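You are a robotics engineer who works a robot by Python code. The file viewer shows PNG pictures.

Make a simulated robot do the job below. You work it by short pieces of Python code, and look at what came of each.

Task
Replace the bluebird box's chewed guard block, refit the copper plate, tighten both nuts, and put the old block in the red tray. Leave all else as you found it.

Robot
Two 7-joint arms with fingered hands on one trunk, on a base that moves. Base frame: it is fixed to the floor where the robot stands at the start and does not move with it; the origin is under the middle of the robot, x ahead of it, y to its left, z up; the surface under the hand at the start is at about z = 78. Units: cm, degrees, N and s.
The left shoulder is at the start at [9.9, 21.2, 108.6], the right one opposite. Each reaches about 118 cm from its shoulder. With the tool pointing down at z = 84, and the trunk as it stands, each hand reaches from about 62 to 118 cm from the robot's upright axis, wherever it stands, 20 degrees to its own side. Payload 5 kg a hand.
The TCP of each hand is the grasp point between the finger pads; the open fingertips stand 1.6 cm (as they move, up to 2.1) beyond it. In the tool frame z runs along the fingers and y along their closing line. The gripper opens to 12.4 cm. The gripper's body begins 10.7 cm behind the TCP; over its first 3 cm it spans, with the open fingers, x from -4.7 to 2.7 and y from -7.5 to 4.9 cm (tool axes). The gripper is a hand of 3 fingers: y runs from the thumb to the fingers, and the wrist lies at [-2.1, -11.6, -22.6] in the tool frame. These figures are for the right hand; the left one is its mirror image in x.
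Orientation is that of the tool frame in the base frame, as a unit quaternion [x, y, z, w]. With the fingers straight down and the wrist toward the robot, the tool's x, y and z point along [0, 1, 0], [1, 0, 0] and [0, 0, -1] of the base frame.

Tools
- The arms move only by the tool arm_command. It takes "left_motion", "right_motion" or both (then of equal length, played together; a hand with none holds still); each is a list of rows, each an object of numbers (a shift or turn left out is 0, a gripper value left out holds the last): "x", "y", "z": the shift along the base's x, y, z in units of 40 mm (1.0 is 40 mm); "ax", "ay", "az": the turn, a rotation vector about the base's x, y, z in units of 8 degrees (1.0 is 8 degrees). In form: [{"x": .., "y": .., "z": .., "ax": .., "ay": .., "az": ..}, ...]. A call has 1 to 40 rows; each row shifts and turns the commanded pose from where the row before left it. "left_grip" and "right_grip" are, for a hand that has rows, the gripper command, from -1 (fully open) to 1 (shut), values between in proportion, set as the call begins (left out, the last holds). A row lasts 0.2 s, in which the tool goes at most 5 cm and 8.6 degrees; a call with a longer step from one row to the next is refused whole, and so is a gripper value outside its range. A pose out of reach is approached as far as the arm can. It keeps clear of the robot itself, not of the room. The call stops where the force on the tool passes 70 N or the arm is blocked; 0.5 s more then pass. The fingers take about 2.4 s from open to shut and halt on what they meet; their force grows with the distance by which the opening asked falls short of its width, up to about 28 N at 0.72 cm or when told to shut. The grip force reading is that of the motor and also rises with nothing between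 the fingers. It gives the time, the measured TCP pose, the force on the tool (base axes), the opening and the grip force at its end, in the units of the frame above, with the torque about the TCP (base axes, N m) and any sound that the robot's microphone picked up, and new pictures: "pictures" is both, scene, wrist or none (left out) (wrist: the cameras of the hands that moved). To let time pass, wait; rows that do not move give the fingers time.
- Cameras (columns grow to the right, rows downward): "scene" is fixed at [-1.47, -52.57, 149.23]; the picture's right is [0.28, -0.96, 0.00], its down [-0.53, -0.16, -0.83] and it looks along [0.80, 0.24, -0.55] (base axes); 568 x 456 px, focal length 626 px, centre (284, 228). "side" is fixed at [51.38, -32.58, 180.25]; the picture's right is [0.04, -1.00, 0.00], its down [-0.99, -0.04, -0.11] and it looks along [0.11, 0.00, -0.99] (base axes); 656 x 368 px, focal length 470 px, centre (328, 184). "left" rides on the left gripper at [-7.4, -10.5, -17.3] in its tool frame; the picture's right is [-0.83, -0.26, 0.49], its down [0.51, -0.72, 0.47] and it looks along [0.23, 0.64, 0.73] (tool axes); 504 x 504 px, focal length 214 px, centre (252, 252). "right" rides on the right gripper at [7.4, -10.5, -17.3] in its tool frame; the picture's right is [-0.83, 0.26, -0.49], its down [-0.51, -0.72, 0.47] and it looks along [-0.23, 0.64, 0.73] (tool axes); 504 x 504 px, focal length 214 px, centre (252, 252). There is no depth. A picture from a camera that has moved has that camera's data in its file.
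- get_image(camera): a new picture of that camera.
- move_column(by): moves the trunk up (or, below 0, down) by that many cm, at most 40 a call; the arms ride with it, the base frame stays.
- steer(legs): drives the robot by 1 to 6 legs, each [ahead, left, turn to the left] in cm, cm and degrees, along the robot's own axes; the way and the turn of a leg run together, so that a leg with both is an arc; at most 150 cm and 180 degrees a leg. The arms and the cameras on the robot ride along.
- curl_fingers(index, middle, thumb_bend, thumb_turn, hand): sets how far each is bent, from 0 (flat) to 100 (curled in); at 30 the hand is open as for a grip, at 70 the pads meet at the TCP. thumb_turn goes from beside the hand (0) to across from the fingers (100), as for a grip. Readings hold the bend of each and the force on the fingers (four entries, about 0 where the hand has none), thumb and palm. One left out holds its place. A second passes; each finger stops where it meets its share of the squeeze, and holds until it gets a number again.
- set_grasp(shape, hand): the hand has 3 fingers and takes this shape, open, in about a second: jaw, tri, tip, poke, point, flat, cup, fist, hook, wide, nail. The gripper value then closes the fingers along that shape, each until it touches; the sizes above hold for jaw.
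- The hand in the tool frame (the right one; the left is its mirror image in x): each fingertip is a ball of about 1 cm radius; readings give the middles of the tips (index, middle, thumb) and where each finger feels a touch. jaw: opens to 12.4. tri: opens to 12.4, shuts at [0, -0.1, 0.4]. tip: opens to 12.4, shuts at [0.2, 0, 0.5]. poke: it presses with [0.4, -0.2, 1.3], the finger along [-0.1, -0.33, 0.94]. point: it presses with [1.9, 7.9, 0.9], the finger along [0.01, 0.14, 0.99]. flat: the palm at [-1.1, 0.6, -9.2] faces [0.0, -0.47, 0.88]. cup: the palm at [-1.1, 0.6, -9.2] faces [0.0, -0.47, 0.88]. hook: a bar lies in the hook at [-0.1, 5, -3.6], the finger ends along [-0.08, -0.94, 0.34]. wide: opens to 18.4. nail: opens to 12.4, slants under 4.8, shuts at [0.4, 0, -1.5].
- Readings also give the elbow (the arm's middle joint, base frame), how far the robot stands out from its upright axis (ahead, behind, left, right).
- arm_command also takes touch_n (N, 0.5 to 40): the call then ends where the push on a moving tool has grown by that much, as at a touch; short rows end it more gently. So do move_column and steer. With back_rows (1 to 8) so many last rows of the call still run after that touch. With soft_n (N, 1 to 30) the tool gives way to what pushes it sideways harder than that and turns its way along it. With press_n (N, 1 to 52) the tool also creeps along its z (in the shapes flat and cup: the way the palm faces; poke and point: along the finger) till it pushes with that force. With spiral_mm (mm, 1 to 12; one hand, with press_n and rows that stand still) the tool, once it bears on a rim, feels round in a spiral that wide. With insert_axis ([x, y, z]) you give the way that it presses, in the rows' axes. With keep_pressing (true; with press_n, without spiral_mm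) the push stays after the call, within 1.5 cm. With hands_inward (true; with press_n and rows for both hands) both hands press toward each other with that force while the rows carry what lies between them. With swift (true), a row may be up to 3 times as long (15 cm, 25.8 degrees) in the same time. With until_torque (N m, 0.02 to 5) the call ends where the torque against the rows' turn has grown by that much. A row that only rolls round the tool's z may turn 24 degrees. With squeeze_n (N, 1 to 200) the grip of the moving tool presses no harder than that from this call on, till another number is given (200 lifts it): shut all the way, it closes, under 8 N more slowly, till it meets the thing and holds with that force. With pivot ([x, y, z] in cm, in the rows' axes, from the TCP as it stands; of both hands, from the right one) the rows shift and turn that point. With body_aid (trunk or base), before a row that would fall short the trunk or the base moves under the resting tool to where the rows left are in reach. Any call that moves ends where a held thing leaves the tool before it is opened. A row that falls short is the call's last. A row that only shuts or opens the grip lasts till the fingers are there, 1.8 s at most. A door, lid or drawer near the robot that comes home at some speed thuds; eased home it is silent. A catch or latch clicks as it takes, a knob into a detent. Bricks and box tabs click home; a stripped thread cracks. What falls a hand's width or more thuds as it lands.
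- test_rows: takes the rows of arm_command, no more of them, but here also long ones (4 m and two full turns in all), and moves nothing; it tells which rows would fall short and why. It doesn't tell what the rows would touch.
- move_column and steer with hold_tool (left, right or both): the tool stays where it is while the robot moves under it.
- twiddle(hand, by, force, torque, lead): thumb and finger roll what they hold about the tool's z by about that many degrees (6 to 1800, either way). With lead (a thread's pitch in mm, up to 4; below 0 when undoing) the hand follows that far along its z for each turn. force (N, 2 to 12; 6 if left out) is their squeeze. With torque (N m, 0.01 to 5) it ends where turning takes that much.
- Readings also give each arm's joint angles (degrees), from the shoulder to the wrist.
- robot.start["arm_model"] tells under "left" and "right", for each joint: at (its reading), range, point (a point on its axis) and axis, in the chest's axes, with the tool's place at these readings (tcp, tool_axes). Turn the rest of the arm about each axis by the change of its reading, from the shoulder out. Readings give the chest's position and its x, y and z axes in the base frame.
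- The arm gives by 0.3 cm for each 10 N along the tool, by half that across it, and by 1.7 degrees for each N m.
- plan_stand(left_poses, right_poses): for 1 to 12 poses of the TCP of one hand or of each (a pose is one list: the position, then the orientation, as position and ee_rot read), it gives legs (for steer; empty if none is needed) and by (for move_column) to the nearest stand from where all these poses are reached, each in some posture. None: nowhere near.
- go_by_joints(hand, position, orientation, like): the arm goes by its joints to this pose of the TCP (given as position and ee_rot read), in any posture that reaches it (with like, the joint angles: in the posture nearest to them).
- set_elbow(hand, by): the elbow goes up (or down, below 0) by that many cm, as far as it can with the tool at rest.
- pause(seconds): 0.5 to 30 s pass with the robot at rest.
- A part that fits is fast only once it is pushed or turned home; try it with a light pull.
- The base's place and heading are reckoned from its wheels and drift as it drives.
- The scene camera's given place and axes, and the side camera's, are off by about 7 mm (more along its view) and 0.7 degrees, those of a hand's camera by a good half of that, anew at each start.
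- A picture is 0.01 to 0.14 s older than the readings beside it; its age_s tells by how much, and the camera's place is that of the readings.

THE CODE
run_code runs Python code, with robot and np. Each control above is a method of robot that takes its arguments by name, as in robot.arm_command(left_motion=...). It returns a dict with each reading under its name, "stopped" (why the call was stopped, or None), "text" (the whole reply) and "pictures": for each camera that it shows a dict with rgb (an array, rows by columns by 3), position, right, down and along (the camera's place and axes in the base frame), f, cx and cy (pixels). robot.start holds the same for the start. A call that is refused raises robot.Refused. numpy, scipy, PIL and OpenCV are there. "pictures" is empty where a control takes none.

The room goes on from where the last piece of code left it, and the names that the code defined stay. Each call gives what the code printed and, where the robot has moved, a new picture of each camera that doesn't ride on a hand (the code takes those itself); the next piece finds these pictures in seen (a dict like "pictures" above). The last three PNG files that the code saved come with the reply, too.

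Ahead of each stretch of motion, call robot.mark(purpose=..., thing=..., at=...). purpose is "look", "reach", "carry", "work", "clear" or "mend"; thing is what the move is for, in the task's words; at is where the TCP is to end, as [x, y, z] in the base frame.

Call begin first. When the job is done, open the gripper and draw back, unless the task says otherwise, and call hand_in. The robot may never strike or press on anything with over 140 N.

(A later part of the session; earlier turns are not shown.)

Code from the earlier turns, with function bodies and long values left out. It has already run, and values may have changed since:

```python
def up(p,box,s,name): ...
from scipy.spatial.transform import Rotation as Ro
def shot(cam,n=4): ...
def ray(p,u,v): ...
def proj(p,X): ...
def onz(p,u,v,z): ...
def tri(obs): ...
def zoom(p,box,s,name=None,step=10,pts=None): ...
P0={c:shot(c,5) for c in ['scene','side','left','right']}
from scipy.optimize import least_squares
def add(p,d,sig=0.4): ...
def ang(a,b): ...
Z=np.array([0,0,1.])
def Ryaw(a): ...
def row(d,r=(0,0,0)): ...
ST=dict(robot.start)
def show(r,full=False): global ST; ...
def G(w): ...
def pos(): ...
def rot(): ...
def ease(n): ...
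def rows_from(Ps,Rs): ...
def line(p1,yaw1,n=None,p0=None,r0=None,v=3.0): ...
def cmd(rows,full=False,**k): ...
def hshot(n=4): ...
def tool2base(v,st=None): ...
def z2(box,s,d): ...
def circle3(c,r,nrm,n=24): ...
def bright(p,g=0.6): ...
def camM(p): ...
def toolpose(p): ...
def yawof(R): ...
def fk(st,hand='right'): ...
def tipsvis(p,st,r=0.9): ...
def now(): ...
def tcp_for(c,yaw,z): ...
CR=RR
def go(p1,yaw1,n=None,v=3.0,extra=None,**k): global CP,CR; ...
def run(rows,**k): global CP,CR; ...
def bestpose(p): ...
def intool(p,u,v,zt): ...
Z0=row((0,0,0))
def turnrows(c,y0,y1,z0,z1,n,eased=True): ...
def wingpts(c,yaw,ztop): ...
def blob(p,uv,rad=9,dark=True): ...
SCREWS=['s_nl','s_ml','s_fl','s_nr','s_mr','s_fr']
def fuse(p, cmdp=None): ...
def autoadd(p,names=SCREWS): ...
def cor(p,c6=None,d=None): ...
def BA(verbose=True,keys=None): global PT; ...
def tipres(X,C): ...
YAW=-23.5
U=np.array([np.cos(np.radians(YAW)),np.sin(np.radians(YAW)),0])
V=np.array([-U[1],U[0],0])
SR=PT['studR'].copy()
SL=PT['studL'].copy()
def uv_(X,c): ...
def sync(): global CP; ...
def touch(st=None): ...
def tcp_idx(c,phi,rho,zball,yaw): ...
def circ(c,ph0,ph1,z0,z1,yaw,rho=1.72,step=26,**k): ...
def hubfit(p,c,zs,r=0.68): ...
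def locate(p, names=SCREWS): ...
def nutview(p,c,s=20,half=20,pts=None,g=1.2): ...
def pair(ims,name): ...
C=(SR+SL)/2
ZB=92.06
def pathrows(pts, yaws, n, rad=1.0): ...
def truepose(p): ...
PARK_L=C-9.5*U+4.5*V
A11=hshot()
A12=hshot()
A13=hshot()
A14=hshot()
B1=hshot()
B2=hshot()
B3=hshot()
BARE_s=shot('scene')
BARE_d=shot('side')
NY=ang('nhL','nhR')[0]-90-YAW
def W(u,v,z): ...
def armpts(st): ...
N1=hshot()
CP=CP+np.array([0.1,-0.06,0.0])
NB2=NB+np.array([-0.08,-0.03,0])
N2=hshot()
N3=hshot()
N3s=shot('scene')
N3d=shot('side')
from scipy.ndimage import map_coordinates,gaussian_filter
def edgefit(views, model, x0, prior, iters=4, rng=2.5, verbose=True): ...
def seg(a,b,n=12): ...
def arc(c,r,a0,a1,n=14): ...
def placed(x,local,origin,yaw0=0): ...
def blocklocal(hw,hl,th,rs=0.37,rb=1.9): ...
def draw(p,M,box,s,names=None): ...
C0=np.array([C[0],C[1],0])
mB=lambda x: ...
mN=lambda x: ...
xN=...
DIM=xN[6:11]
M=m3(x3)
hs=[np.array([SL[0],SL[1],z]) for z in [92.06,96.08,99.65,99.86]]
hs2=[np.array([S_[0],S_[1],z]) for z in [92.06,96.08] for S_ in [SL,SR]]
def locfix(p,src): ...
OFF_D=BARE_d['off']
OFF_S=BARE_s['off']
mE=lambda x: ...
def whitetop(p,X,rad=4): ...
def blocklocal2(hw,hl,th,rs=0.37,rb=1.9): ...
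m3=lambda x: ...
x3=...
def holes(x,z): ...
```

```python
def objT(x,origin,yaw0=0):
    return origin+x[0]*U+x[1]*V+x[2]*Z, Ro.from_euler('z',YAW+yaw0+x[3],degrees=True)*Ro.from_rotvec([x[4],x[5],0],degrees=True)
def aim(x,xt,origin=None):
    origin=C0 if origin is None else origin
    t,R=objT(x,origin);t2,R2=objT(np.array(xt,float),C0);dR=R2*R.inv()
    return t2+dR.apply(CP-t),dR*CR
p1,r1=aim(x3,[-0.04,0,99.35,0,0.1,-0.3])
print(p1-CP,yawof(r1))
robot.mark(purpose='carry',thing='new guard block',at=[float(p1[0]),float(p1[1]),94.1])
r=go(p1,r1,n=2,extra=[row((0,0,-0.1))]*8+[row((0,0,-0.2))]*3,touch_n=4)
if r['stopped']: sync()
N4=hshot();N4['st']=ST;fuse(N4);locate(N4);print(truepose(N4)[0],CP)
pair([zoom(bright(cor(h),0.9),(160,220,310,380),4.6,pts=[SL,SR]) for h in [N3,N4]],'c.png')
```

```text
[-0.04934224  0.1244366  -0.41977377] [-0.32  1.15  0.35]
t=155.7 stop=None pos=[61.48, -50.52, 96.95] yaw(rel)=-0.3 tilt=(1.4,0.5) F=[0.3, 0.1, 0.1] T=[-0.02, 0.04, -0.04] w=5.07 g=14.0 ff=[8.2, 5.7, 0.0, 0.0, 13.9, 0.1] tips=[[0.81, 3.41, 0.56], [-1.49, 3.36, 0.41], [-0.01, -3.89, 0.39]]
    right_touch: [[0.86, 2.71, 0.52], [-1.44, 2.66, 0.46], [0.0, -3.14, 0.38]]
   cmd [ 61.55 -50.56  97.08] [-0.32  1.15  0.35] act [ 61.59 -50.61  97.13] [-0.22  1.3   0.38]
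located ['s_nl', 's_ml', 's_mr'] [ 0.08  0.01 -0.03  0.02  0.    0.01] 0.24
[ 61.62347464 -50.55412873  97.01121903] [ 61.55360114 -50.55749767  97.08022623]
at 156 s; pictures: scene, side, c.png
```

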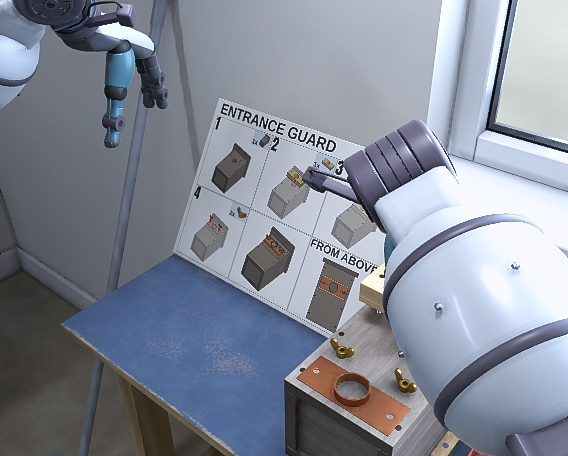

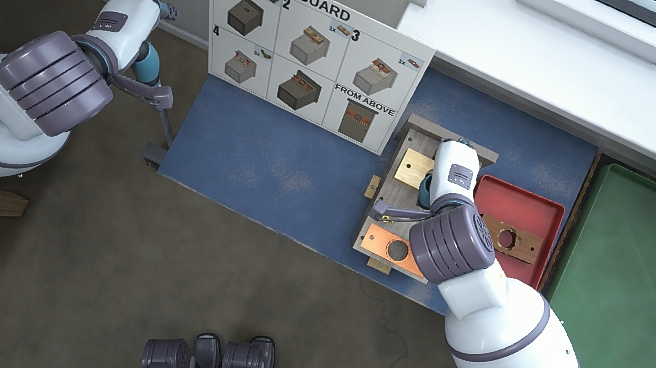

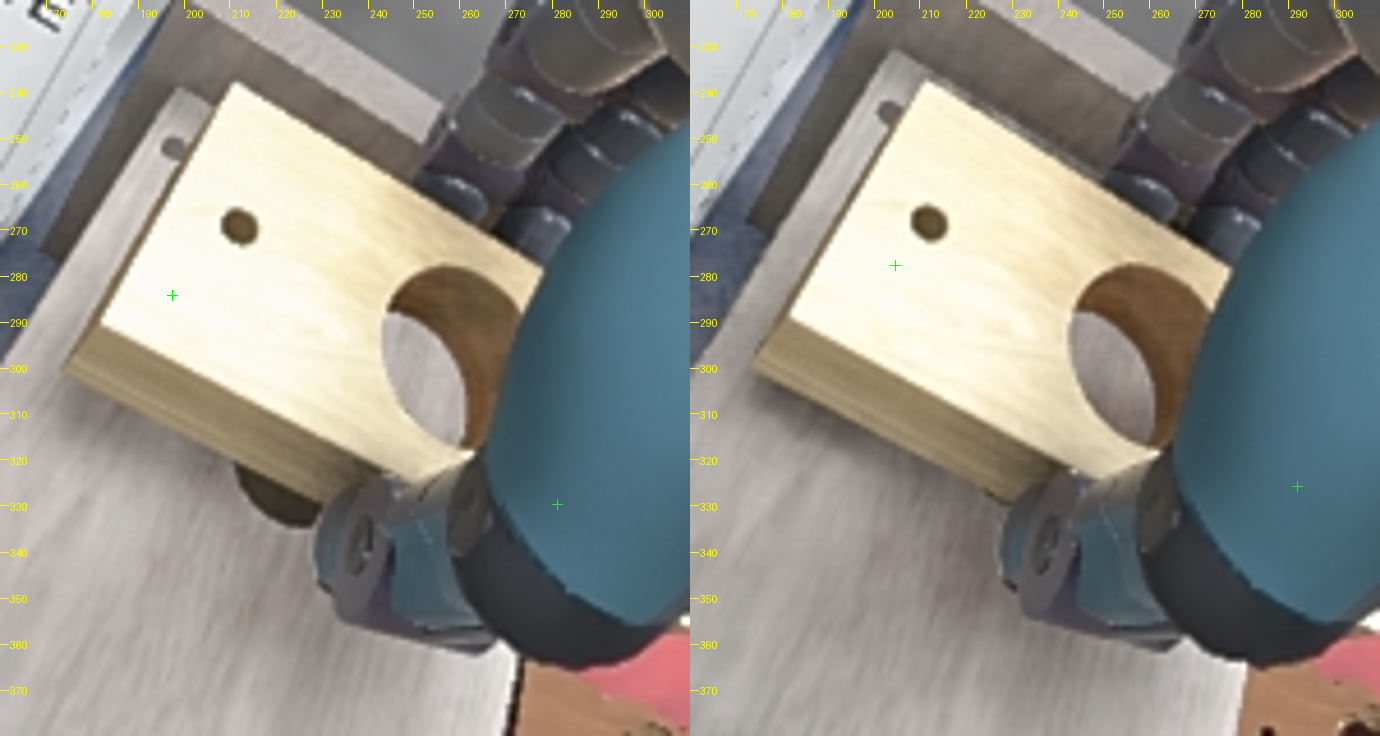

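```python
r=run([row((0,0,-0.45))]*5+[row((0,0,-0.15))]*8,touch_n=6)
if r['stopped']: sync()
N5=hshot();N5['st']=ST;fuse(N5);locate(N5);print(truepose(N5)[0],CP)
pair([zoom(bright(cor(h),0.9),(160,220,310,380),4.6,pts=[SL,SR]) for h in [B3,N5]],'c.png')
```

```text
t=158.9 stop=stopped in row 13 (right hand): the force on the tool changed by as much as was asked; the commanded pose now lies on the row's line, as far along as the tool got pos=[61.51, -50.59, 94.12] yaw(rel)=-0.2 tilt=(1.1,0.5) F=[-0.8, 0.5, 1.3] T=[-0.06, -0.05, 0.02] w=5.08 g=13.6 ff=[8.7, 5.7, 0.0, 0.0, 14.3, 0.1] tips=[[0.81, 3.41, 0.56], [-1.49, 3.36, 0.41], [0.07, -3.87, 0.36]]
    right_touch: [[0.83, 2.69, 0.4], [-1.46, 2.68, 0.56], [0.09, -3.12, 0.38]]
   cmd [ 61.55 -50.56  93.63] [-0.32  1.15  0.35] act [ 61.66 -50.54  94.06] [-0.21  1.13  0.37]
located ['s_ml', 's_fl', 's_mr'] [ 0.01  0.05 -0.   -0.01 -0.01 -0.  ] 0.06
[ 61.59062696 -50.51232778  94.08449466] [ 61.55360114 -50.55749767  94.05141147]
at 159 s; pictures: scene, side, c.png
```

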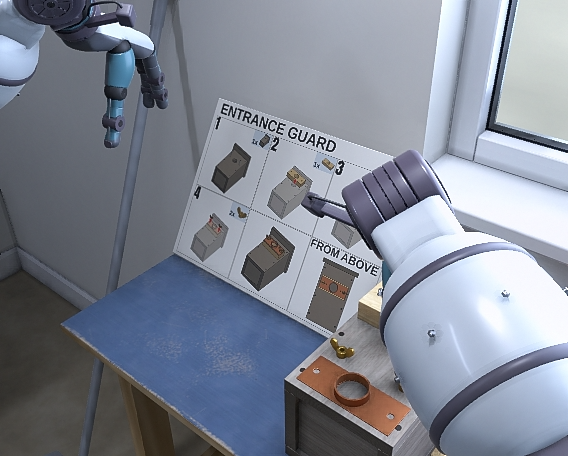

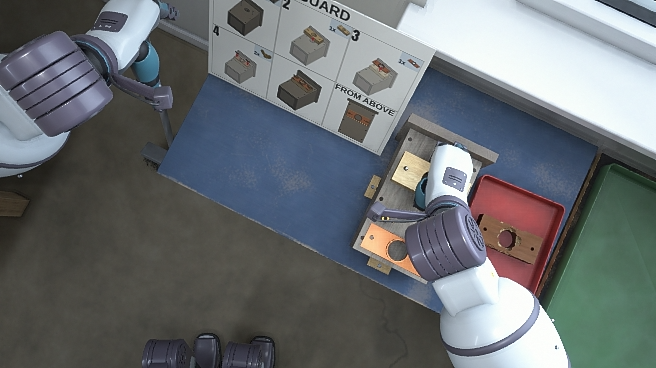

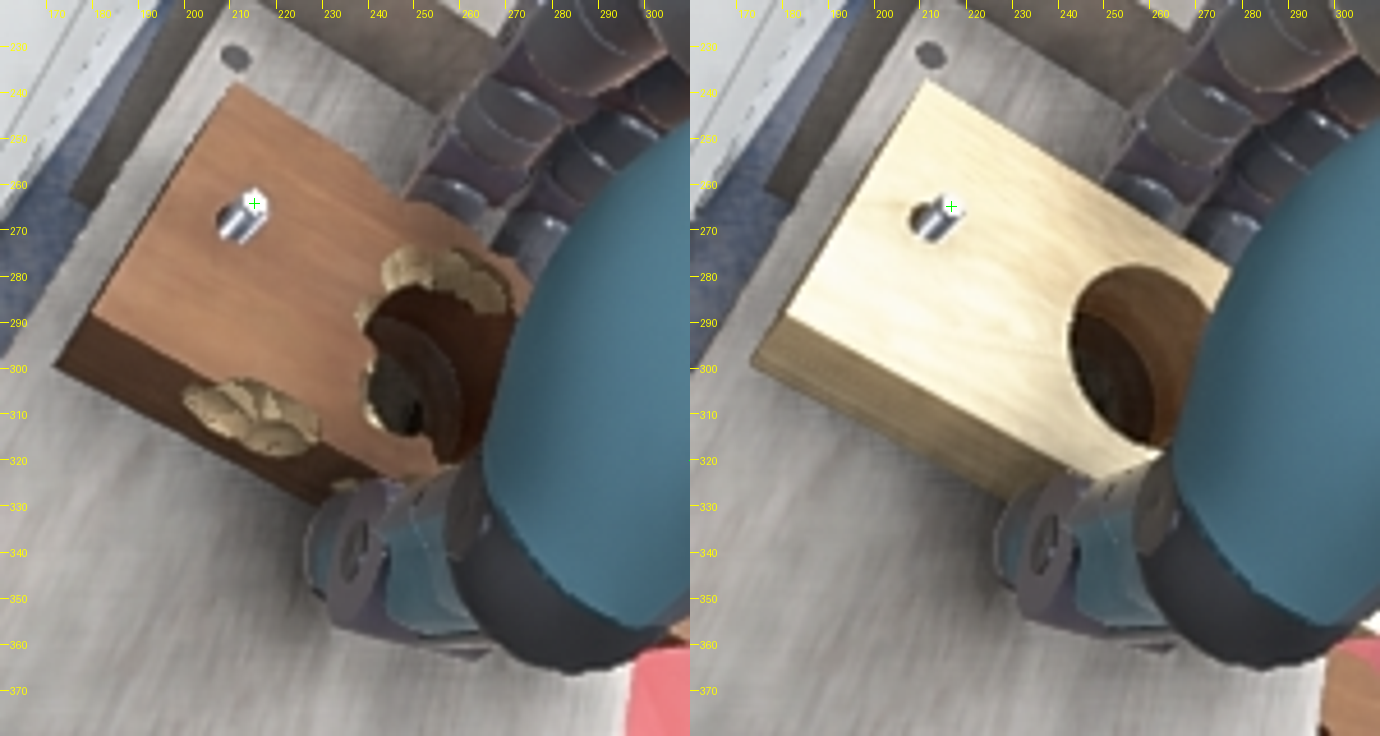

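```python
def platelocal(hw=2.38,hl=6.42,rs=0.38,ro=2.1,ri=1.9,hc=1.02):
    return dict(far=seg([hw,hl-.4,0],[hw,2.4,0]),near=seg([-hw,hl-.4,0],[-hw,2.6,0]),left=seg([hw-.4,hl,0],[-hw+.4,hl,0],10),right=seg([hw-.4,-hl,0],[-hw+.4,-hl,0],10),
      farR=seg([hw,-hl+.4,0],[hw,-2.4,0]),nearR=seg([-hw,-hl+.4,0],[-hw,-2.4,0]),hole=arc([0,5.22,0],rs,0,335,14),holeR=arc([0,-5.22,0],rs,0,335,14),
      cbase=arc([0,0,0],ro,70,150,8),ctop=arc([0,0,hc],ri,-20,130,12))
mP=lambda x:placed(x,platelocal(*x[6:12]),C0)
ALL=['far','near','left','right','farR','nearR','hole','holeR']
xP=edgefit([(BARE_d,ALL),(BARE_s,ALL),(B1,['far','near','left','hole','cbase','ctop'])],mP,np.r_[-14,0,92.21,0,0,0,2.38,6.42,.38,2.1,1.9,1.02],np.array([.5,.5,.05,2,.05,.05,.2,.2,.1,.2,.2,.2]))
PDIM=xP[6:12]
robot.mark(purpose='clear',thing='new guard block',at=list(map(float,CP+[0,0,3.6])))
run([Z0,Z0]+[row((0,0,d)) for d in [0.6,1.4,1.6]],right_grip=G(7.2))
PC=np.array([-0.33,-0.17,0]);PP=W(xP[0],xP[1],ZB);PY=float(xP[3])
robot.mark(purpose='reach',thing='copper plate',at=list(map(float,tcp_for(PP,PY,93.75))))
run(pathrows([tcp_for(PP+6*U,PY,97.9),tcp_for(PP,PY,96.2)],[PY,PY],8),right_grip=G(5.4))
Q1=hshot();Q1['st']=ST;fuse(Q1,CP);locate(Q1);print(truepose(Q1)[0]-CP,yawof(truepose(Q1)[1]))
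draw(Q1,mP(xP),(160,220,310,370),6,['far','near','left','hole','cbase','ctop']).save('c.png')
```

```text
fit [-13.799  -0.042  92.129  -0.826   0.134  -0.118   2.402   6.403   0.38
   2.059   1.982   0.913] n 258 rms px 0.41 sd [0.009 0.007 0.016 0.092 0.139 0.189 0.008 0.008 0.009 0.018 0.017 0.038]
t=161.4 stop=None pos=[61.36, -50.56, 97.62] yaw(rel)=-0.3 tilt=(1.3,0.4) F=[0.9, 0.1, -0.4] T=[-0.03, 0.0, 0.01] w=7.13 g=0.0 ff=[0.0, 0.1, 0.1, 0.0, 0.1, 0.1] tips=[[0.76, 4.48, 0.52], [-1.47, 4.6, 0.52], [-0.03, -4.69, 0.33]]
   cmd [ 61.55 -50.56  97.65] [-0.32  1.15  0.35] act [ 61.4  -50.43  97.65] [-0.31  1.24  0.43]
t=163.5 stop=None pos=[48.73, -45.04, 96.17] yaw(rel)=-0.9 tilt=(0.1,0.1) F=[0.1, 0.0, -0.2] T=[0.01, 0.01, 0.01] w=5.39 g=0.1 ff=[0.1, 0.1, 0.0, 0.1, 0.0, 0.0] tips=[[0.81, 3.58, 0.51], [-1.56, 3.54, 0.53], [-0.06, -3.79, 0.42]]
   cmd [ 48.91 -45.07  96.2 ] [-0.83  0.   -0.  ] act [ 48.92 -44.9   96.06] [-0.87  0.04  0.12]
located ['s_nl', 's_ml', 's_fl'] [ 0.01 -0.02 -0.01 -0.03  0.02  0.03] 0.39
[-0.05579921  0.04342527 -0.06973318] [-0.93  0.05  0.11]
at 163 s; pictures: scene, side, c.png
```

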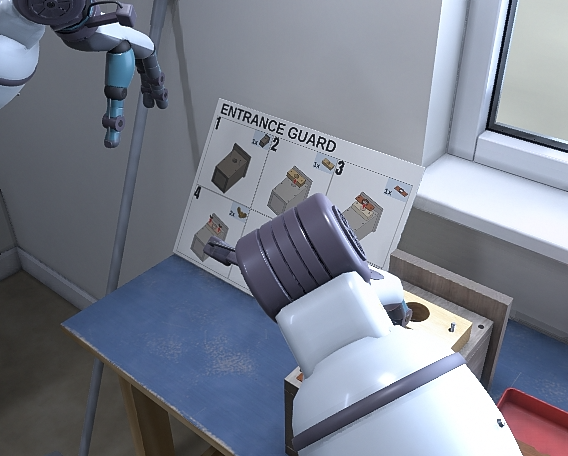

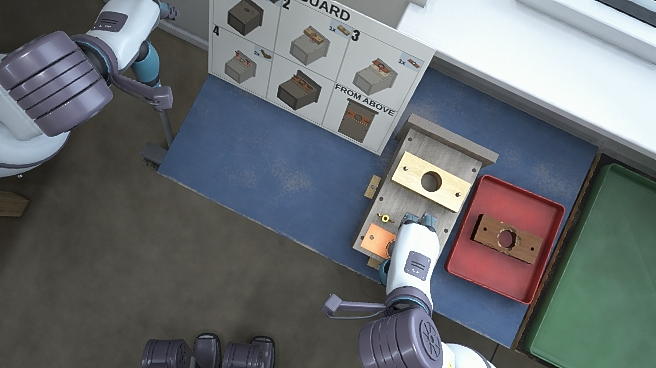

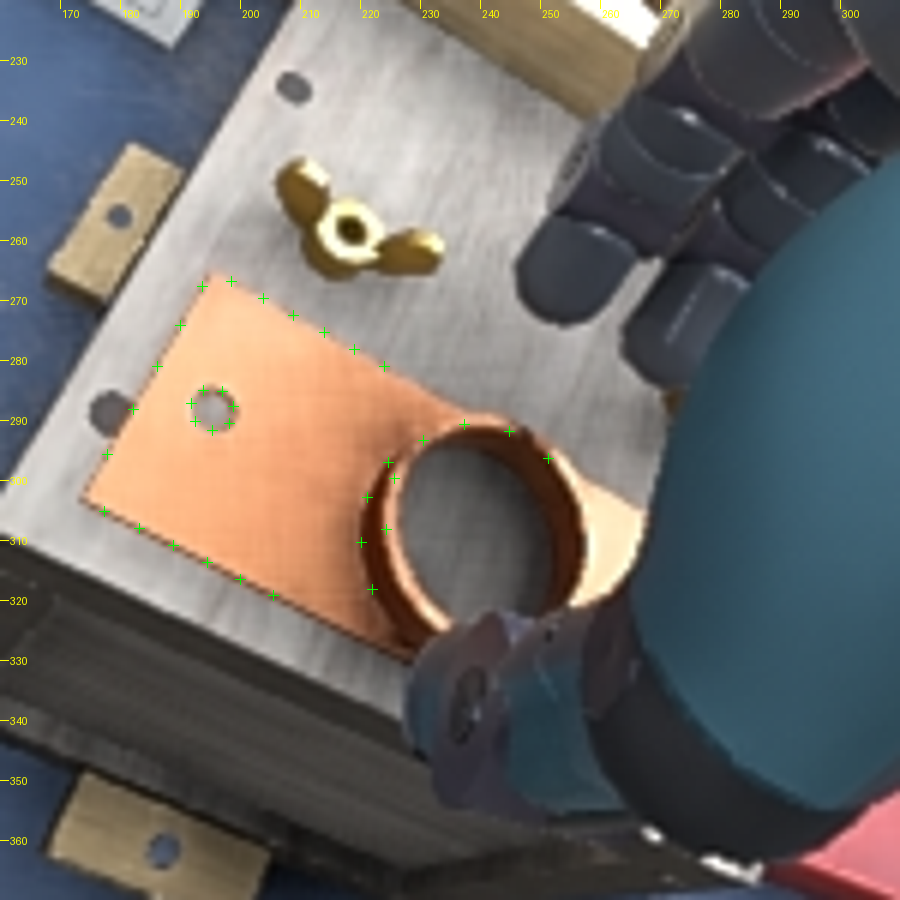

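```python
CP=CP+np.array([-0.04,0.03,-0.05])
go(tcp_for(PP,PY,93.76),PY,n=4)
r=run([Z0]*6,right_grip=1,squeeze_n=9)
Q2=hshot();Q2['st']=ST;fuse(Q2,CP);locate(Q2,['s_ml','s_fl','s_mr'])
pair([zoom(bright(cor(h),0.9),(160,220,300,370),5) for h in [A14,Q2]],'c.png')
```

```text
t=164.7 stop=None pos=[48.81, -45.05, 93.66] yaw(rel)=-0.9 tilt=(0.2,0.0) F=[-0.1, -0.2, -0.4] T=[0.01, -0.03, 0.01] w=5.39 g=0.1 ff=[0.0, 0.1, 0.1, 0.0, 0.0, 0.0] tips=[[0.81, 3.58, 0.51], [-1.56, 3.54, 0.53], [-0.06, -3.79, 0.42]]
   cmd [ 48.91 -45.07  93.76] [-0.83  0.   -0.  ] act [ 48.88 -44.97  93.8 ] [-0.78  0.2   0.2 ]
t=166.6 stop=None pos=[48.84, -45.06, 93.64] yaw(rel)=-0.9 tilt=(0.1,0.1) F=[0.2, -0.5, -0.7] T=[0.01, -0.01, 0.04] w=3.57 g=6.4 ff=[3.1, 3.0, 0.0, 0.0, 5.2, 0.0] tips=[[0.86, 2.38, 0.54], [-1.54, 2.44, 0.4], [0.03, -3.09, 0.29]]
    left_mean force: [-0.22, -0.08, 0.03]
    right_mean force: [0.1, 0.04, 0.1]
    right_touch: [[0.67, 1.65, 0.48], [-1.33, 1.9, 0.7], [-0.17, -2.25, 0.4]]
   cmd [ 48.91 -45.07  93.76] [-0.83  0.   -0.  ] act [ 48.9  -44.99  93.78] [-0.79  0.17  0.17]
located ['s_ml', 's_fl'] [ 0.04  0.03  0.   -0.01  0.01  0.03] 0.43
at 167 s; pictures: scene, side, c.png
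```

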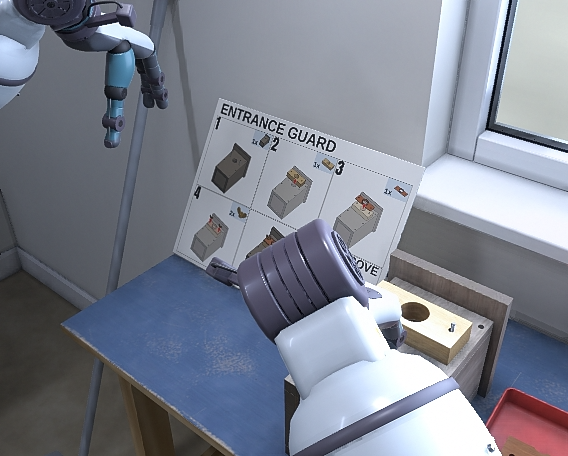

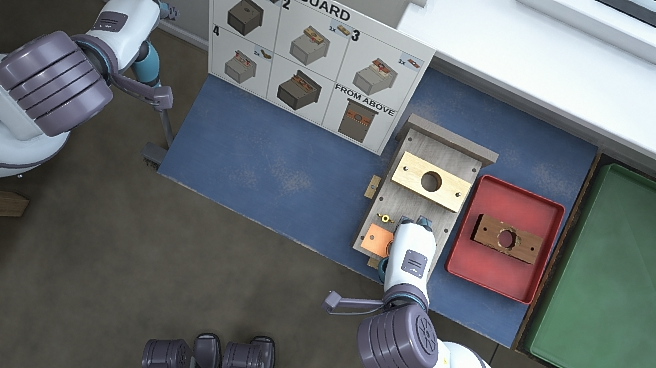

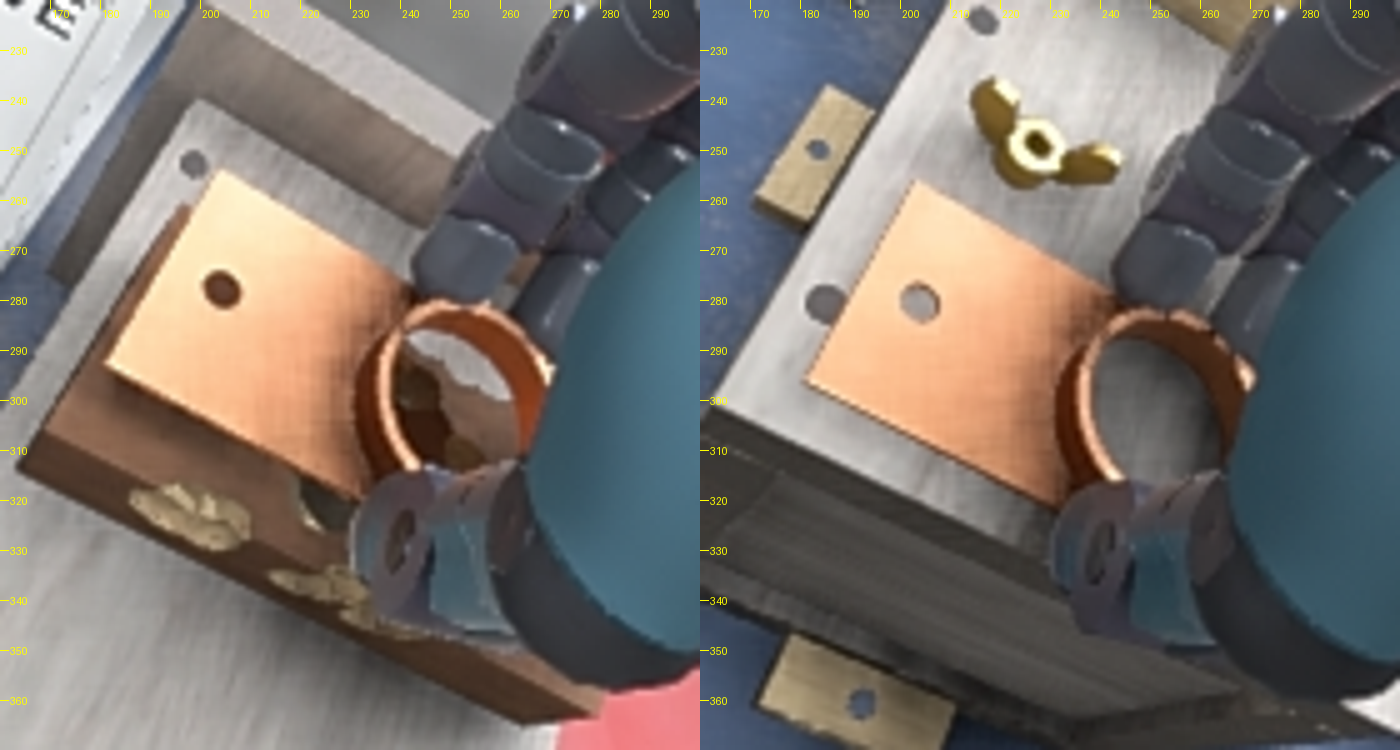

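```python
PC=np.array([-0.38,-0.3,0])
tg=tcp_for(W(-0.03,0,0),-0.5,98.3)
robot.mark(purpose='carry',thing='copper plate',at=[float(tg[0]),float(tg[1]),96.6])
a=uv_(CP,C)
run(pathrows([W(a[0],a[1],95.2),W(a[0]+1.2,a[1],97.4),W(-7,0.35,99.0),W(-1,0.38,98.9),tg],[PY,PY,-0.6,-0.5,-0.5],13))
Q3=hshot();Q3['st']=ST;fuse(Q3,CP);locate(Q3);print(truepose(Q3)[0]-CP,yawof(truepose(Q3)[1]))
def fshot(c): p=shot(c);p['cam']=c;p['off']=OFF_D if c=='side' else OFF_S;return p
Q3d=fshot('side');Q3s=fshot('scene')
def platelocal2(*a):
    d=platelocal(*a);hw,hl=a[0],a[1]; d['near_s']=seg([-hw,hl-.4,0],[-hw,3.9,0],8); d['left_s']=seg([hw-1.2,hl,0],[-hw+.4,hl,0]); return d
mQ=lambda x:placed(x,platelocal2(*PDIM),C0)
xQ=edgefit([(Q3,['far','near','left','hole','cbase']),(Q3d,['far','near','left','hole']),(Q3s,['near_s','left_s'])],mQ,np.array([0,0,96.75,0,0,0]),np.array([.3,.3,.2,2,1.5,1.5]))
print(holes(xQ,0))
pair([draw(Q3,mQ(xQ),(160,230,280,340),6,['far','near','left','hole','cbase']),zoom(cor(Q3d),(385,140,445,195),12,pts=[W(0,5.22,xQ[2])])],'c.png')
```

```text
t=169.7 stop=None pos=[61.77, -50.58, 98.33] yaw(rel)=-0.3 tilt=(0.2,0.3) F=[0.6, 0.3, -1.4] T=[0.01, 0.01, 0.02] w=3.37 g=8.9 ff=[5.5, 3.8, 0.1, 0.1, 8.6, 0.0] tips=[[0.82, 2.39, 0.45], [-1.59, 2.39, 0.5], [0.03, -3.09, 0.29]]
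    right_touch: [[0.61, 1.66, 0.49], [-1.42, 1.71, 0.6], [-0.14, -2.27, 0.43]]
   cmd [ 61.7  -50.53  98.3 ] [-0.5  0.  -0. ] act [ 61.64 -50.46  98.27] [-0.37  0.13  0.27]
located ['s_nl', 's_ml', 's_fl', 's_mr'] [ 0.1  -0.05 -0.03  0.01  0.03 -0.01] 0.15
[ 0.1109338  -0.05613301 -0.02175301] [-0.36  0.14  0.25]
fit [ 0.266 -0.076 96.616  0.461  3.352  1.102] n 122 rms px 0.37 sd [0.028 0.007 0.048 0.303 0.513 0.273]
[array([ 0.23,  5.13, 96.92]), array([ 0.31, -5.29, 96.31])]
at 170 s; pictures: scene, side, c.png
```

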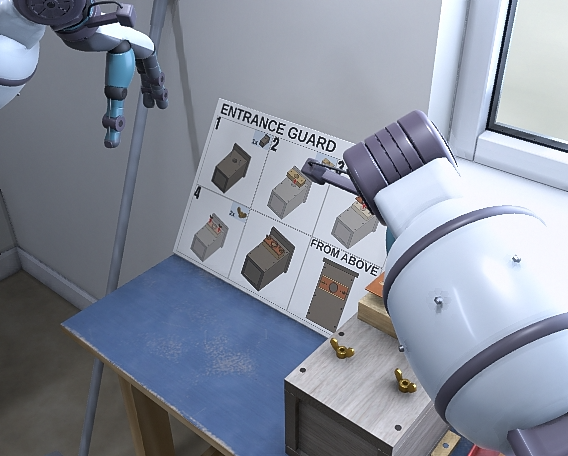

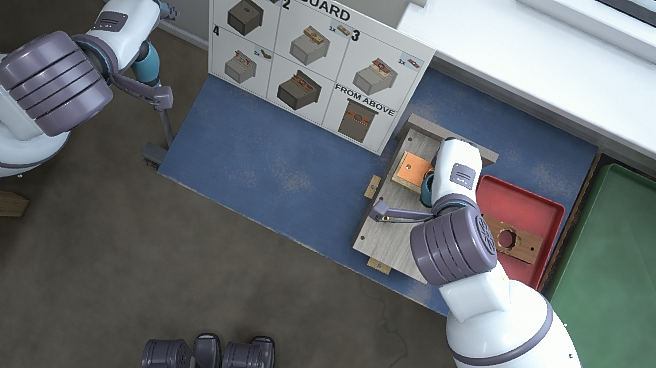

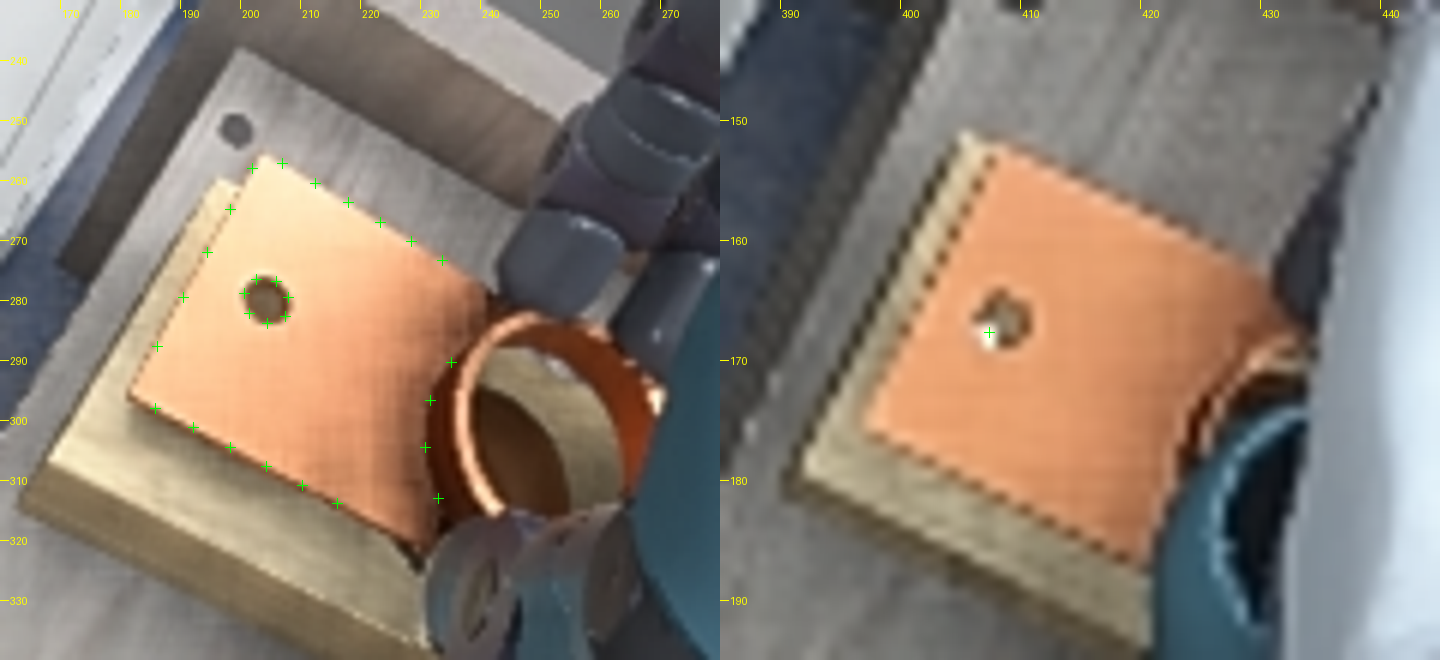

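```python
HN=['far','near','left','hole','cbase']
for nm,p,x0 in [('A12',A12,[0,0,95.13]),('A13',A13,[0,0,95.13]),('Q1',Q1,[-13.8,0,92.2]),('Q2',Q2,[-13.8,0,92.2]),('Q3',Q3,[0.2,0,96.75])]:
    print(nm,end=' ');a=edgefit([(p,HN)],mQ,np.r_[x0,0,0,0],np.array([.3,.3,.3,2,3,3]))
    print('   flat',end=' ');a=edgefit([(p,HN)],mQ,np.r_[x0,0,0,0],np.array([.3,.3,.01,2,.02,.02]));print('   ',holes(a,0))
print(truepose(Q2)[0],truepose(Q3)[0],truepose(A13)[0])
print('side only',end=' ');a=edgefit([(Q3d,['far','near','left','hole'])],mQ,np.r_[0.2,0,96.75,0,0,0],np.array([.3,.3,.01,2,.02,.02]));print('   ',holes(a,0))
P0['side']['off']=OFF_D
print('side start',end=' ');a=edgefit([(P0['side'],['far','near','left','farR','nearR'])],mQ,np.r_[0,0,95.13,0,0,0],np.array([.3,.3,.01,2,.02,.02]));print('   ',holes(a,0))
```

```text
A12 fit [ 0.004  0.011 95.099 -0.798  0.677  0.387] n 53 rms px 0.42 sd [0.054 0.013 0.092 0.39  1.031 0.638]
   flat fit [-0.     0.008 95.129 -0.996 -0.     0.001] n 53 rms px 0.42 sd [0.02  0.008 0.01  0.241 0.02  0.02 ]
    [array([ 0.09,  5.23, 95.13]), array([-0.09, -5.21, 95.13])]
A13 fit [ 0.117  0.018 95.114  0.011  0.402  0.627] n 55 rms px 0.38 sd [0.049 0.012 0.072 0.353 0.86  0.542]
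   flat fit [ 0.123  0.016 95.127 -0.051 -0.001  0.002] n 55 rms px 0.39 sd [0.019 0.007 0.01  0.225 0.02  0.02 ]
    [array([ 0.13,  5.24, 95.13]), array([ 0.12, -5.2 , 95.13])]
Q1 fit [-13.719  -0.094  91.957  -1.309  -0.393   0.389] n 55 rms px 0.28 sd [0.058 0.015 0.104 0.428 1.123 0.692]
   flat fit [-13.853  -0.067  92.192  -1.485  -0.002   0.003] n 55 rms px 0.35 sd [0.023 0.009 0.015 0.265 0.02  0.02 ]
    [array([-13.72,   5.15,  92.19]), array([-13.99,  -5.29,  92.19])]
Q2 fit [-13.714  -0.142  92.074  -0.655  -0.289   0.629] n 54 rms px 0.19 sd [0.047 0.014 0.075 0.381 0.893 0.536]
   flat fit [-13.784  -0.124  92.188  -0.685  -0.002   0.004] n 54 rms px 0.27 sd [0.025 0.008 0.018 0.273 0.02  0.021]
    [array([-13.72,   5.1 ,  92.19]), array([-13.85,  -5.34,  92.19])]
Q3 fit [ 0.336 -0.121 96.53  -0.099  1.755  0.165] n 54 rms px 0.13 sd [0.047 0.016 0.07  0.373 0.88  0.574]
   flat fit [ 0.232 -0.115 96.744 -0.903 -0.     0.002] n 55 rms px 0.31 sd [0.026 0.008 0.013 0.292 0.02  0.02 ]
    [array([ 0.31,  5.1 , 96.74]), array([ 0.15, -5.33, 96.74])]
[ 48.91714458 -45.0145052   93.72836686] [ 61.8059741  -50.58470327  98.27824699] [ 61.53404917 -50.45671457  96.66152625]
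side only fit [ 0.201  0.444 96.749 -0.7   -0.     0.001] n 43 rms px 0.57 sd [0.053 0.02  0.01  0.676 0.02  0.02 ]
    [array([ 0.26,  5.66, 96.75]), array([ 0.14, -4.78, 96.75])]
side start fit [ 0.046  0.048 95.129  0.046  0.     0.001] n 58 rms px 0.21 sd [0.009 0.024 0.01  0.119 0.02  0.02 ]
    [array([ 0.04,  5.27, 95.13]), array([ 0.05, -5.17, 95.13])]
at 170 s; pictures: none, as the robot has not moved
```

```python
p1,r1=aim(np.array([0.24,-0.105,96.74,-0.2,0.4,0]),[0,0,96.55,0,0,0])
print(p1-CP,yawof(r1))
go(p1,r1,n=2)
Q4=hshot();Q4['st']=ST;fuse(Q4,CP);locate(Q4);print(truepose(Q4)[0]-truepose(Q3)[0],yawof(truepose(Q4)[1]))
Q4d=fshot('side')
a=edgefit([(Q4,HN)],mQ,np.r_[0,0,96.55,0,0,0],np.array([.3,.3,.3,2,3,3]))
pair([zoom(cor(q),(395,155,420,180),24,pts=[W(0,5.22,z)]) for q,z in [(Q3d,96.74),(Q4d,96.55)]],'c.png')
```

```text
[-0.1753869   0.20274319 -0.19340634] [-0.3   0.16 -0.37]
t=170.4 stop=None pos=[61.42, -50.44, 98.12] yaw(rel)=-0.4 tilt=(0.5,-0.3) F=[-0.1, -0.6, -1.5] T=[-0.02, 0.01, -0.01] w=3.37 g=8.8 ff=[5.6, 3.8, 0.1, 0.0, 8.7, 0.0] tips=[[0.82, 2.39, 0.45], [-1.59, 2.39, 0.5], [0.03, -3.09, 0.29]]
    right_touch: [[0.58, 1.76, 0.47], [-1.44, 1.67, 0.59], [-0.24, -2.25, 0.48]]
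   cmd [ 61.52 -50.33  98.11] [-0.3   0.16 -0.37] act [ 61.56 -50.32  98.09] [-0.33  0.47 -0.35]
located ['s_nl', 's_ml', 's_fl', 's_mr'] [ 0.07 -0.04 -0.07 -0.01  0.03  0.01] 0.12
[-0.23968791  0.17831247 -0.23591236] [-0.39  0.47 -0.36]
fit [ 0.044 -0.042 96.305  0.513  2.162  0.699] n 54 rms px 0.28 sd [0.051 0.025 0.078 0.483 1.056 0.704]
at 170 s; pictures: scene, side, c.png
```

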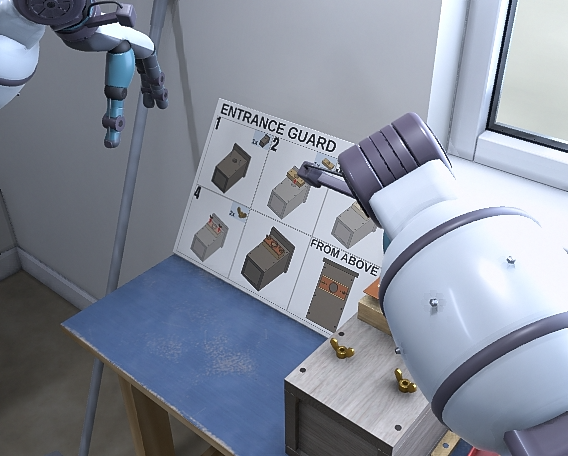

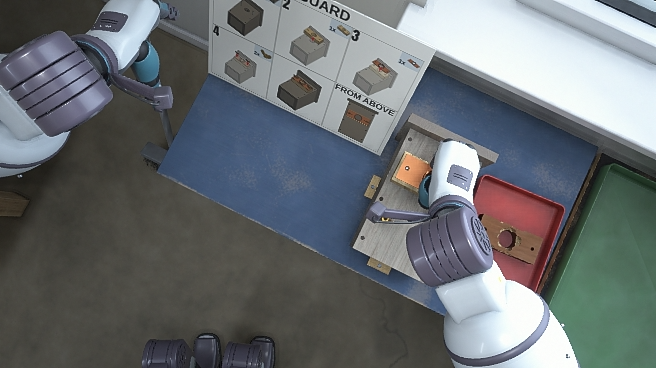

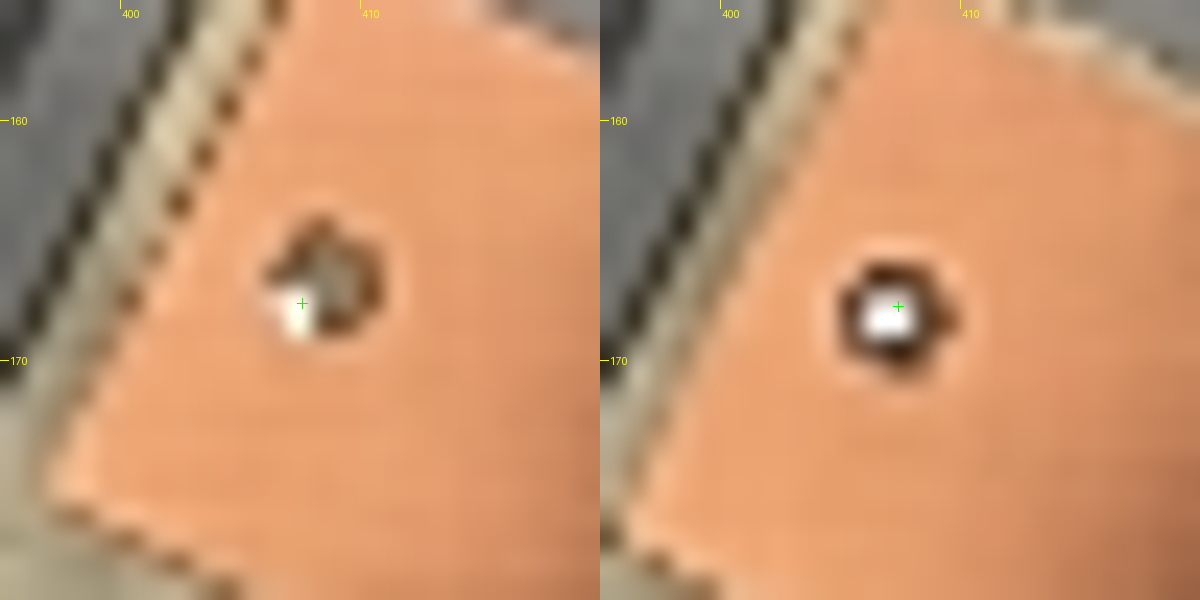

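```python
r=run([row(0.05*U+0.01*V+[0,0,-0.1])]+[row((0,0,-0.1))]*7+[row((0,0,-0.15))]*8,touch_n=3)
if r['stopped']: sync()
Q5=hshot();Q5['st']=ST;fuse(Q5);locate(Q5);print(truepose(Q5)[0],CP)
a=edgefit([(Q5,HN)],mQ,np.r_[0,0,truepose(Q5)[0][2]-1.53,0,0,0],np.array([.3,.3,.3,2,3,3]))
pair([zoom(bright(cor(h),0.9),(160,220,300,370),5,pts=[SL]) for h in [A13,Q5]],'c.png')
```

```text
t=173.7 stop=stopped in row 14 (right hand): the force on the tool changed by as much as was asked; the commanded pose now lies on the row's line, as far along as the tool got pos=[61.62, -50.32, 96.68] yaw(rel)=-0.4 tilt=(0.4,-0.4) F=[-0.6, -0.1, -0.3] T=[-0.05, -0.06, 0.01] w=3.45 g=8.6 ff=[5.3, 5.7, 0.0, 0.0, 8.9, 0.1] tips=[[0.76, 2.31, 0.53], [-1.55, 2.39, 0.43], [0.03, -3.09, 0.29]]
    right_touch: [[0.66, 1.64, 0.5], [-1.32, 1.71, 0.83], [-0.19, -2.27, 0.36]]
   cmd [ 61.57 -50.34  96.11] [-0.3   0.16 -0.37] act [ 61.64 -50.4   96.74] [-0.36  0.46 -0.43]
located ['s_nl', 's_ml', 's_fl', 's_mr'] [ 0.08 -0.01  0.    0.02  0.02 -0.01] 0.14
[ 61.72001618 -50.37256259  96.71554777] [ 61.5694939  -50.33659392  96.71013483]
fit [-0.038  0.227 95.515  2.587  5.104 -6.123] n 48 rms px 0.59 sd [0.062 0.052 0.096 0.649 1.537 1.389]
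at 174 s; pictures: scene, side, c.png
```

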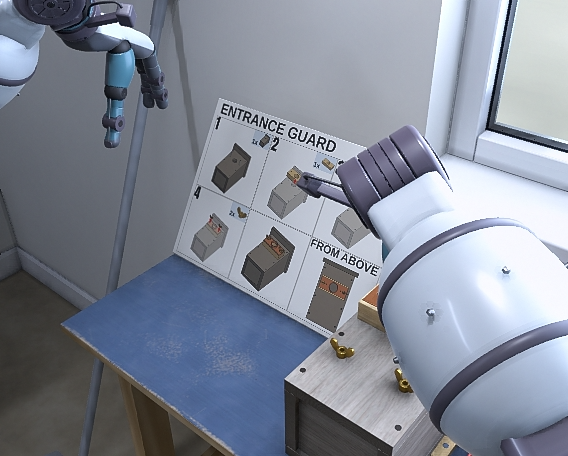

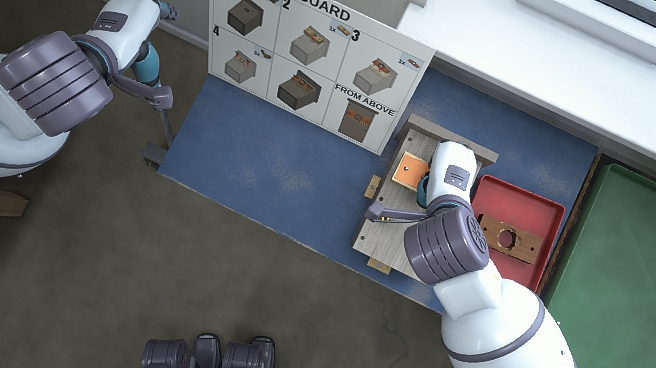

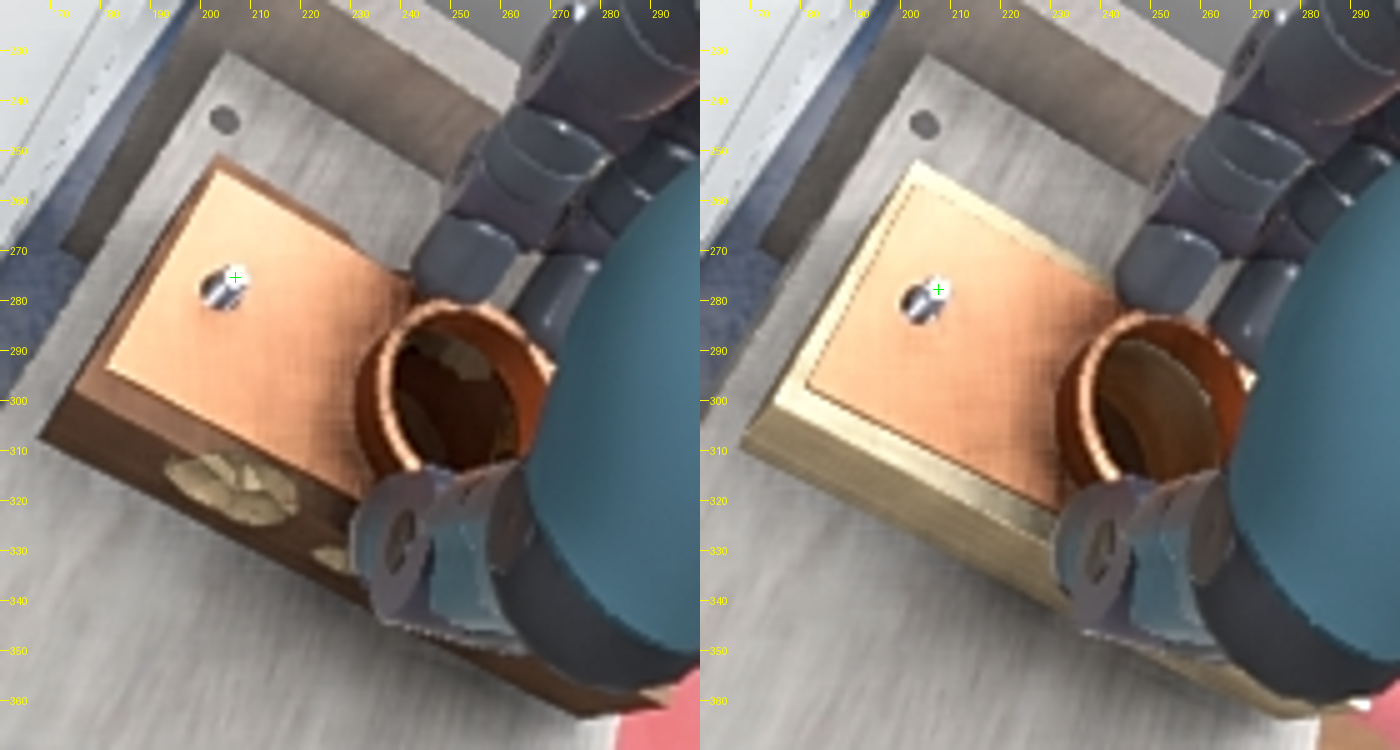

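```python
def nuthole(p,X):
    q=blob(p,proj(cor(p),X),rad=5); return q
obs=[(cor(p),*nuthole(p,PARK_L+[0,0,.95])) for p in [A11,B1,Q1,Q2,BARE_d] if nuthole(p,PARK_L+[0,0,.95]) is not None]
NL,e=tri(obs);print(uv_(NL,C),e)
print([uv_(onz(p,u,v,93.0),C) for p,u,v in obs])
for z in [94.0,94.15]:
    a=onz(cor(A11),218.0,306.0,z);b=onz(cor(A11),239.2,317.5,z);d=a-b;print('yaw',np.degrees(np.arctan2(d@V,d@U))-90,np.linalg.norm(d))
robot.mark(purpose='clear',thing='copper plate',at=list(map(float,CP+[0,0,2.6])))
run([Z0,Z0]+[row((0,0,d)) for d in [0.5,1.0,1.1]],right_grip=G(5.3))
```

```text
[-9.54  4.45 92.92] [array([0.1, 0.1]), array([-0.1,  0.1]), array([-0. , -0.1]), array([-0.2, -0.1]), array([0.1, 0. ])]
[array([-9.58,  4.49, 93.  ]), array([-9.58,  4.45, 93.  ]), array([-9.61,  4.45, 93.  ]), array([-9.61,  4.43, 93.  ]), array([-9.55,  4.48, 93.  ])]
yaw -0.526514678529935 2.7863362723969454
yaw -0.5265146785301056 2.767140169125587
t=176.2 stop=None pos=[61.48, -50.41, 99.31] yaw(rel)=-0.4 tilt=(0.5,-0.3) F=[0.1, 0.5, -0.1] T=[0.01, 0.02, -0.02] w=5.16 g=0.1 ff=[0.1, 0.0, 0.0, 0.1, 0.0, 0.1] tips=[[0.8, 3.53, 0.45], [-1.57, 3.6, 0.42], [0.05, -3.75, 0.4]]
   cmd [ 61.57 -50.34  99.31] [-0.3   0.16 -0.37] act [ 61.55 -50.22  99.36] [-0.39  0.49 -0.31]
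at 176 s; pictures: scene, side
```

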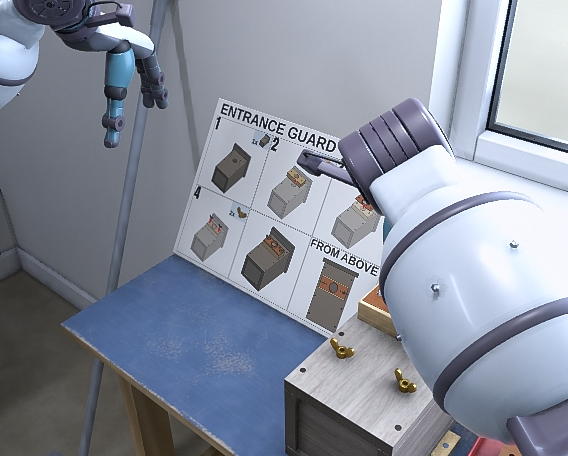

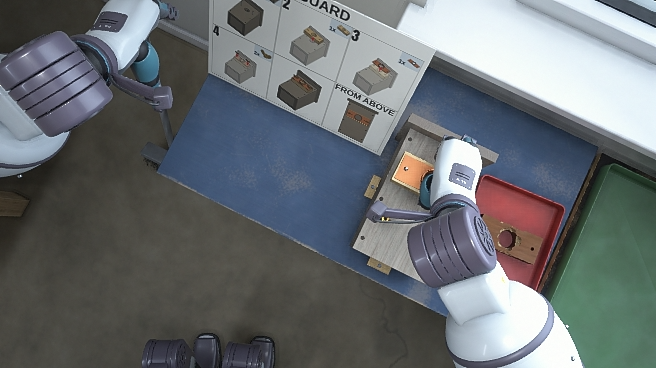

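```python
NL=W(-9.56,4.46,ZB);PC=np.array([0.4,-0.2,0])
robot.mark(purpose='reach',thing='left wing nut',at=list(map(float,tcp_for(NL,0,91.65))))
show(robot.set_grasp(shape='nail',hand='right'))
CP=CP+np.array([0.08,-0.02,0])
run(pathrows([tcp_for(NL+2.5*U-0.8*V,0,98.6),tcp_for(NL,0,96.3),tcp_for(NL,0,94.3)],[0,0,0],12),right_grip=G(2.3))
E1=hshot();E1['st']=ST;fuse(E1,CP);locate(E1);t,R=truepose(E1);print(t-CP,yawof(R),'nut in tool',R.inv().apply(NL+[0,0,.9]-t))
d=fshot('side');s=fshot('scene')
pair([zoom(bright(cor(E1),0.9),(210,250,290,340),8,pts=[NL+[0,0,.9]]),zoom(cor(d),(385,140,485,220),8,pts=[SL,SR])],'c.png')
```

```text
t=177.1 stop=None pos=[61.48, -50.41, 99.29] yaw(rel)=-0.4 tilt=(0.5,-0.3) F=[0.9, 0.3, 0.9] T=[-0.01, 0.01, -0.03] w=11.45 g=0.1 ff=[0.0, 0.0, 0.0, 0.0, 0.0, 0.0] tips=[[0.03, 6.91, 0.24], [-1.3, -0.48, -5.47], [0.02, -7.14, 0.32]]
t=180.1 stop=None pos=[54.12, -43.4, 94.37] yaw(rel)=-0.0 tilt=(0.2,0.0) F=[0.1, 0.3, 0.0] T=[-0.03, 0.02, 0.0] w=2.38 g=0.1 ff=[0.0, 0.0, 0.1, 0.0, 0.0, 0.0] tips=[[0.51, 2.08, -1.42], [-1.31, -0.32, -5.57], [0.33, -2.32, -1.75]]
   cmd [ 54.33 -43.31  94.3 ] [-0.  0. -0.] act [ 54.2  -43.31  94.27] [-0.    0.21  0.07]
located ['s_nl', 's_ml', 's_fl', 's_nr'] [0.09 0.05 0.04 0.01 0.01 0.  ] 0.17
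[-0.02033627  0.01377106  0.05971694] [-0.01  0.18  0.04] nut in tool [ 0.39626039 -0.17144426  1.40004397]
at 180 s; pictures: scene, side, c.png
```

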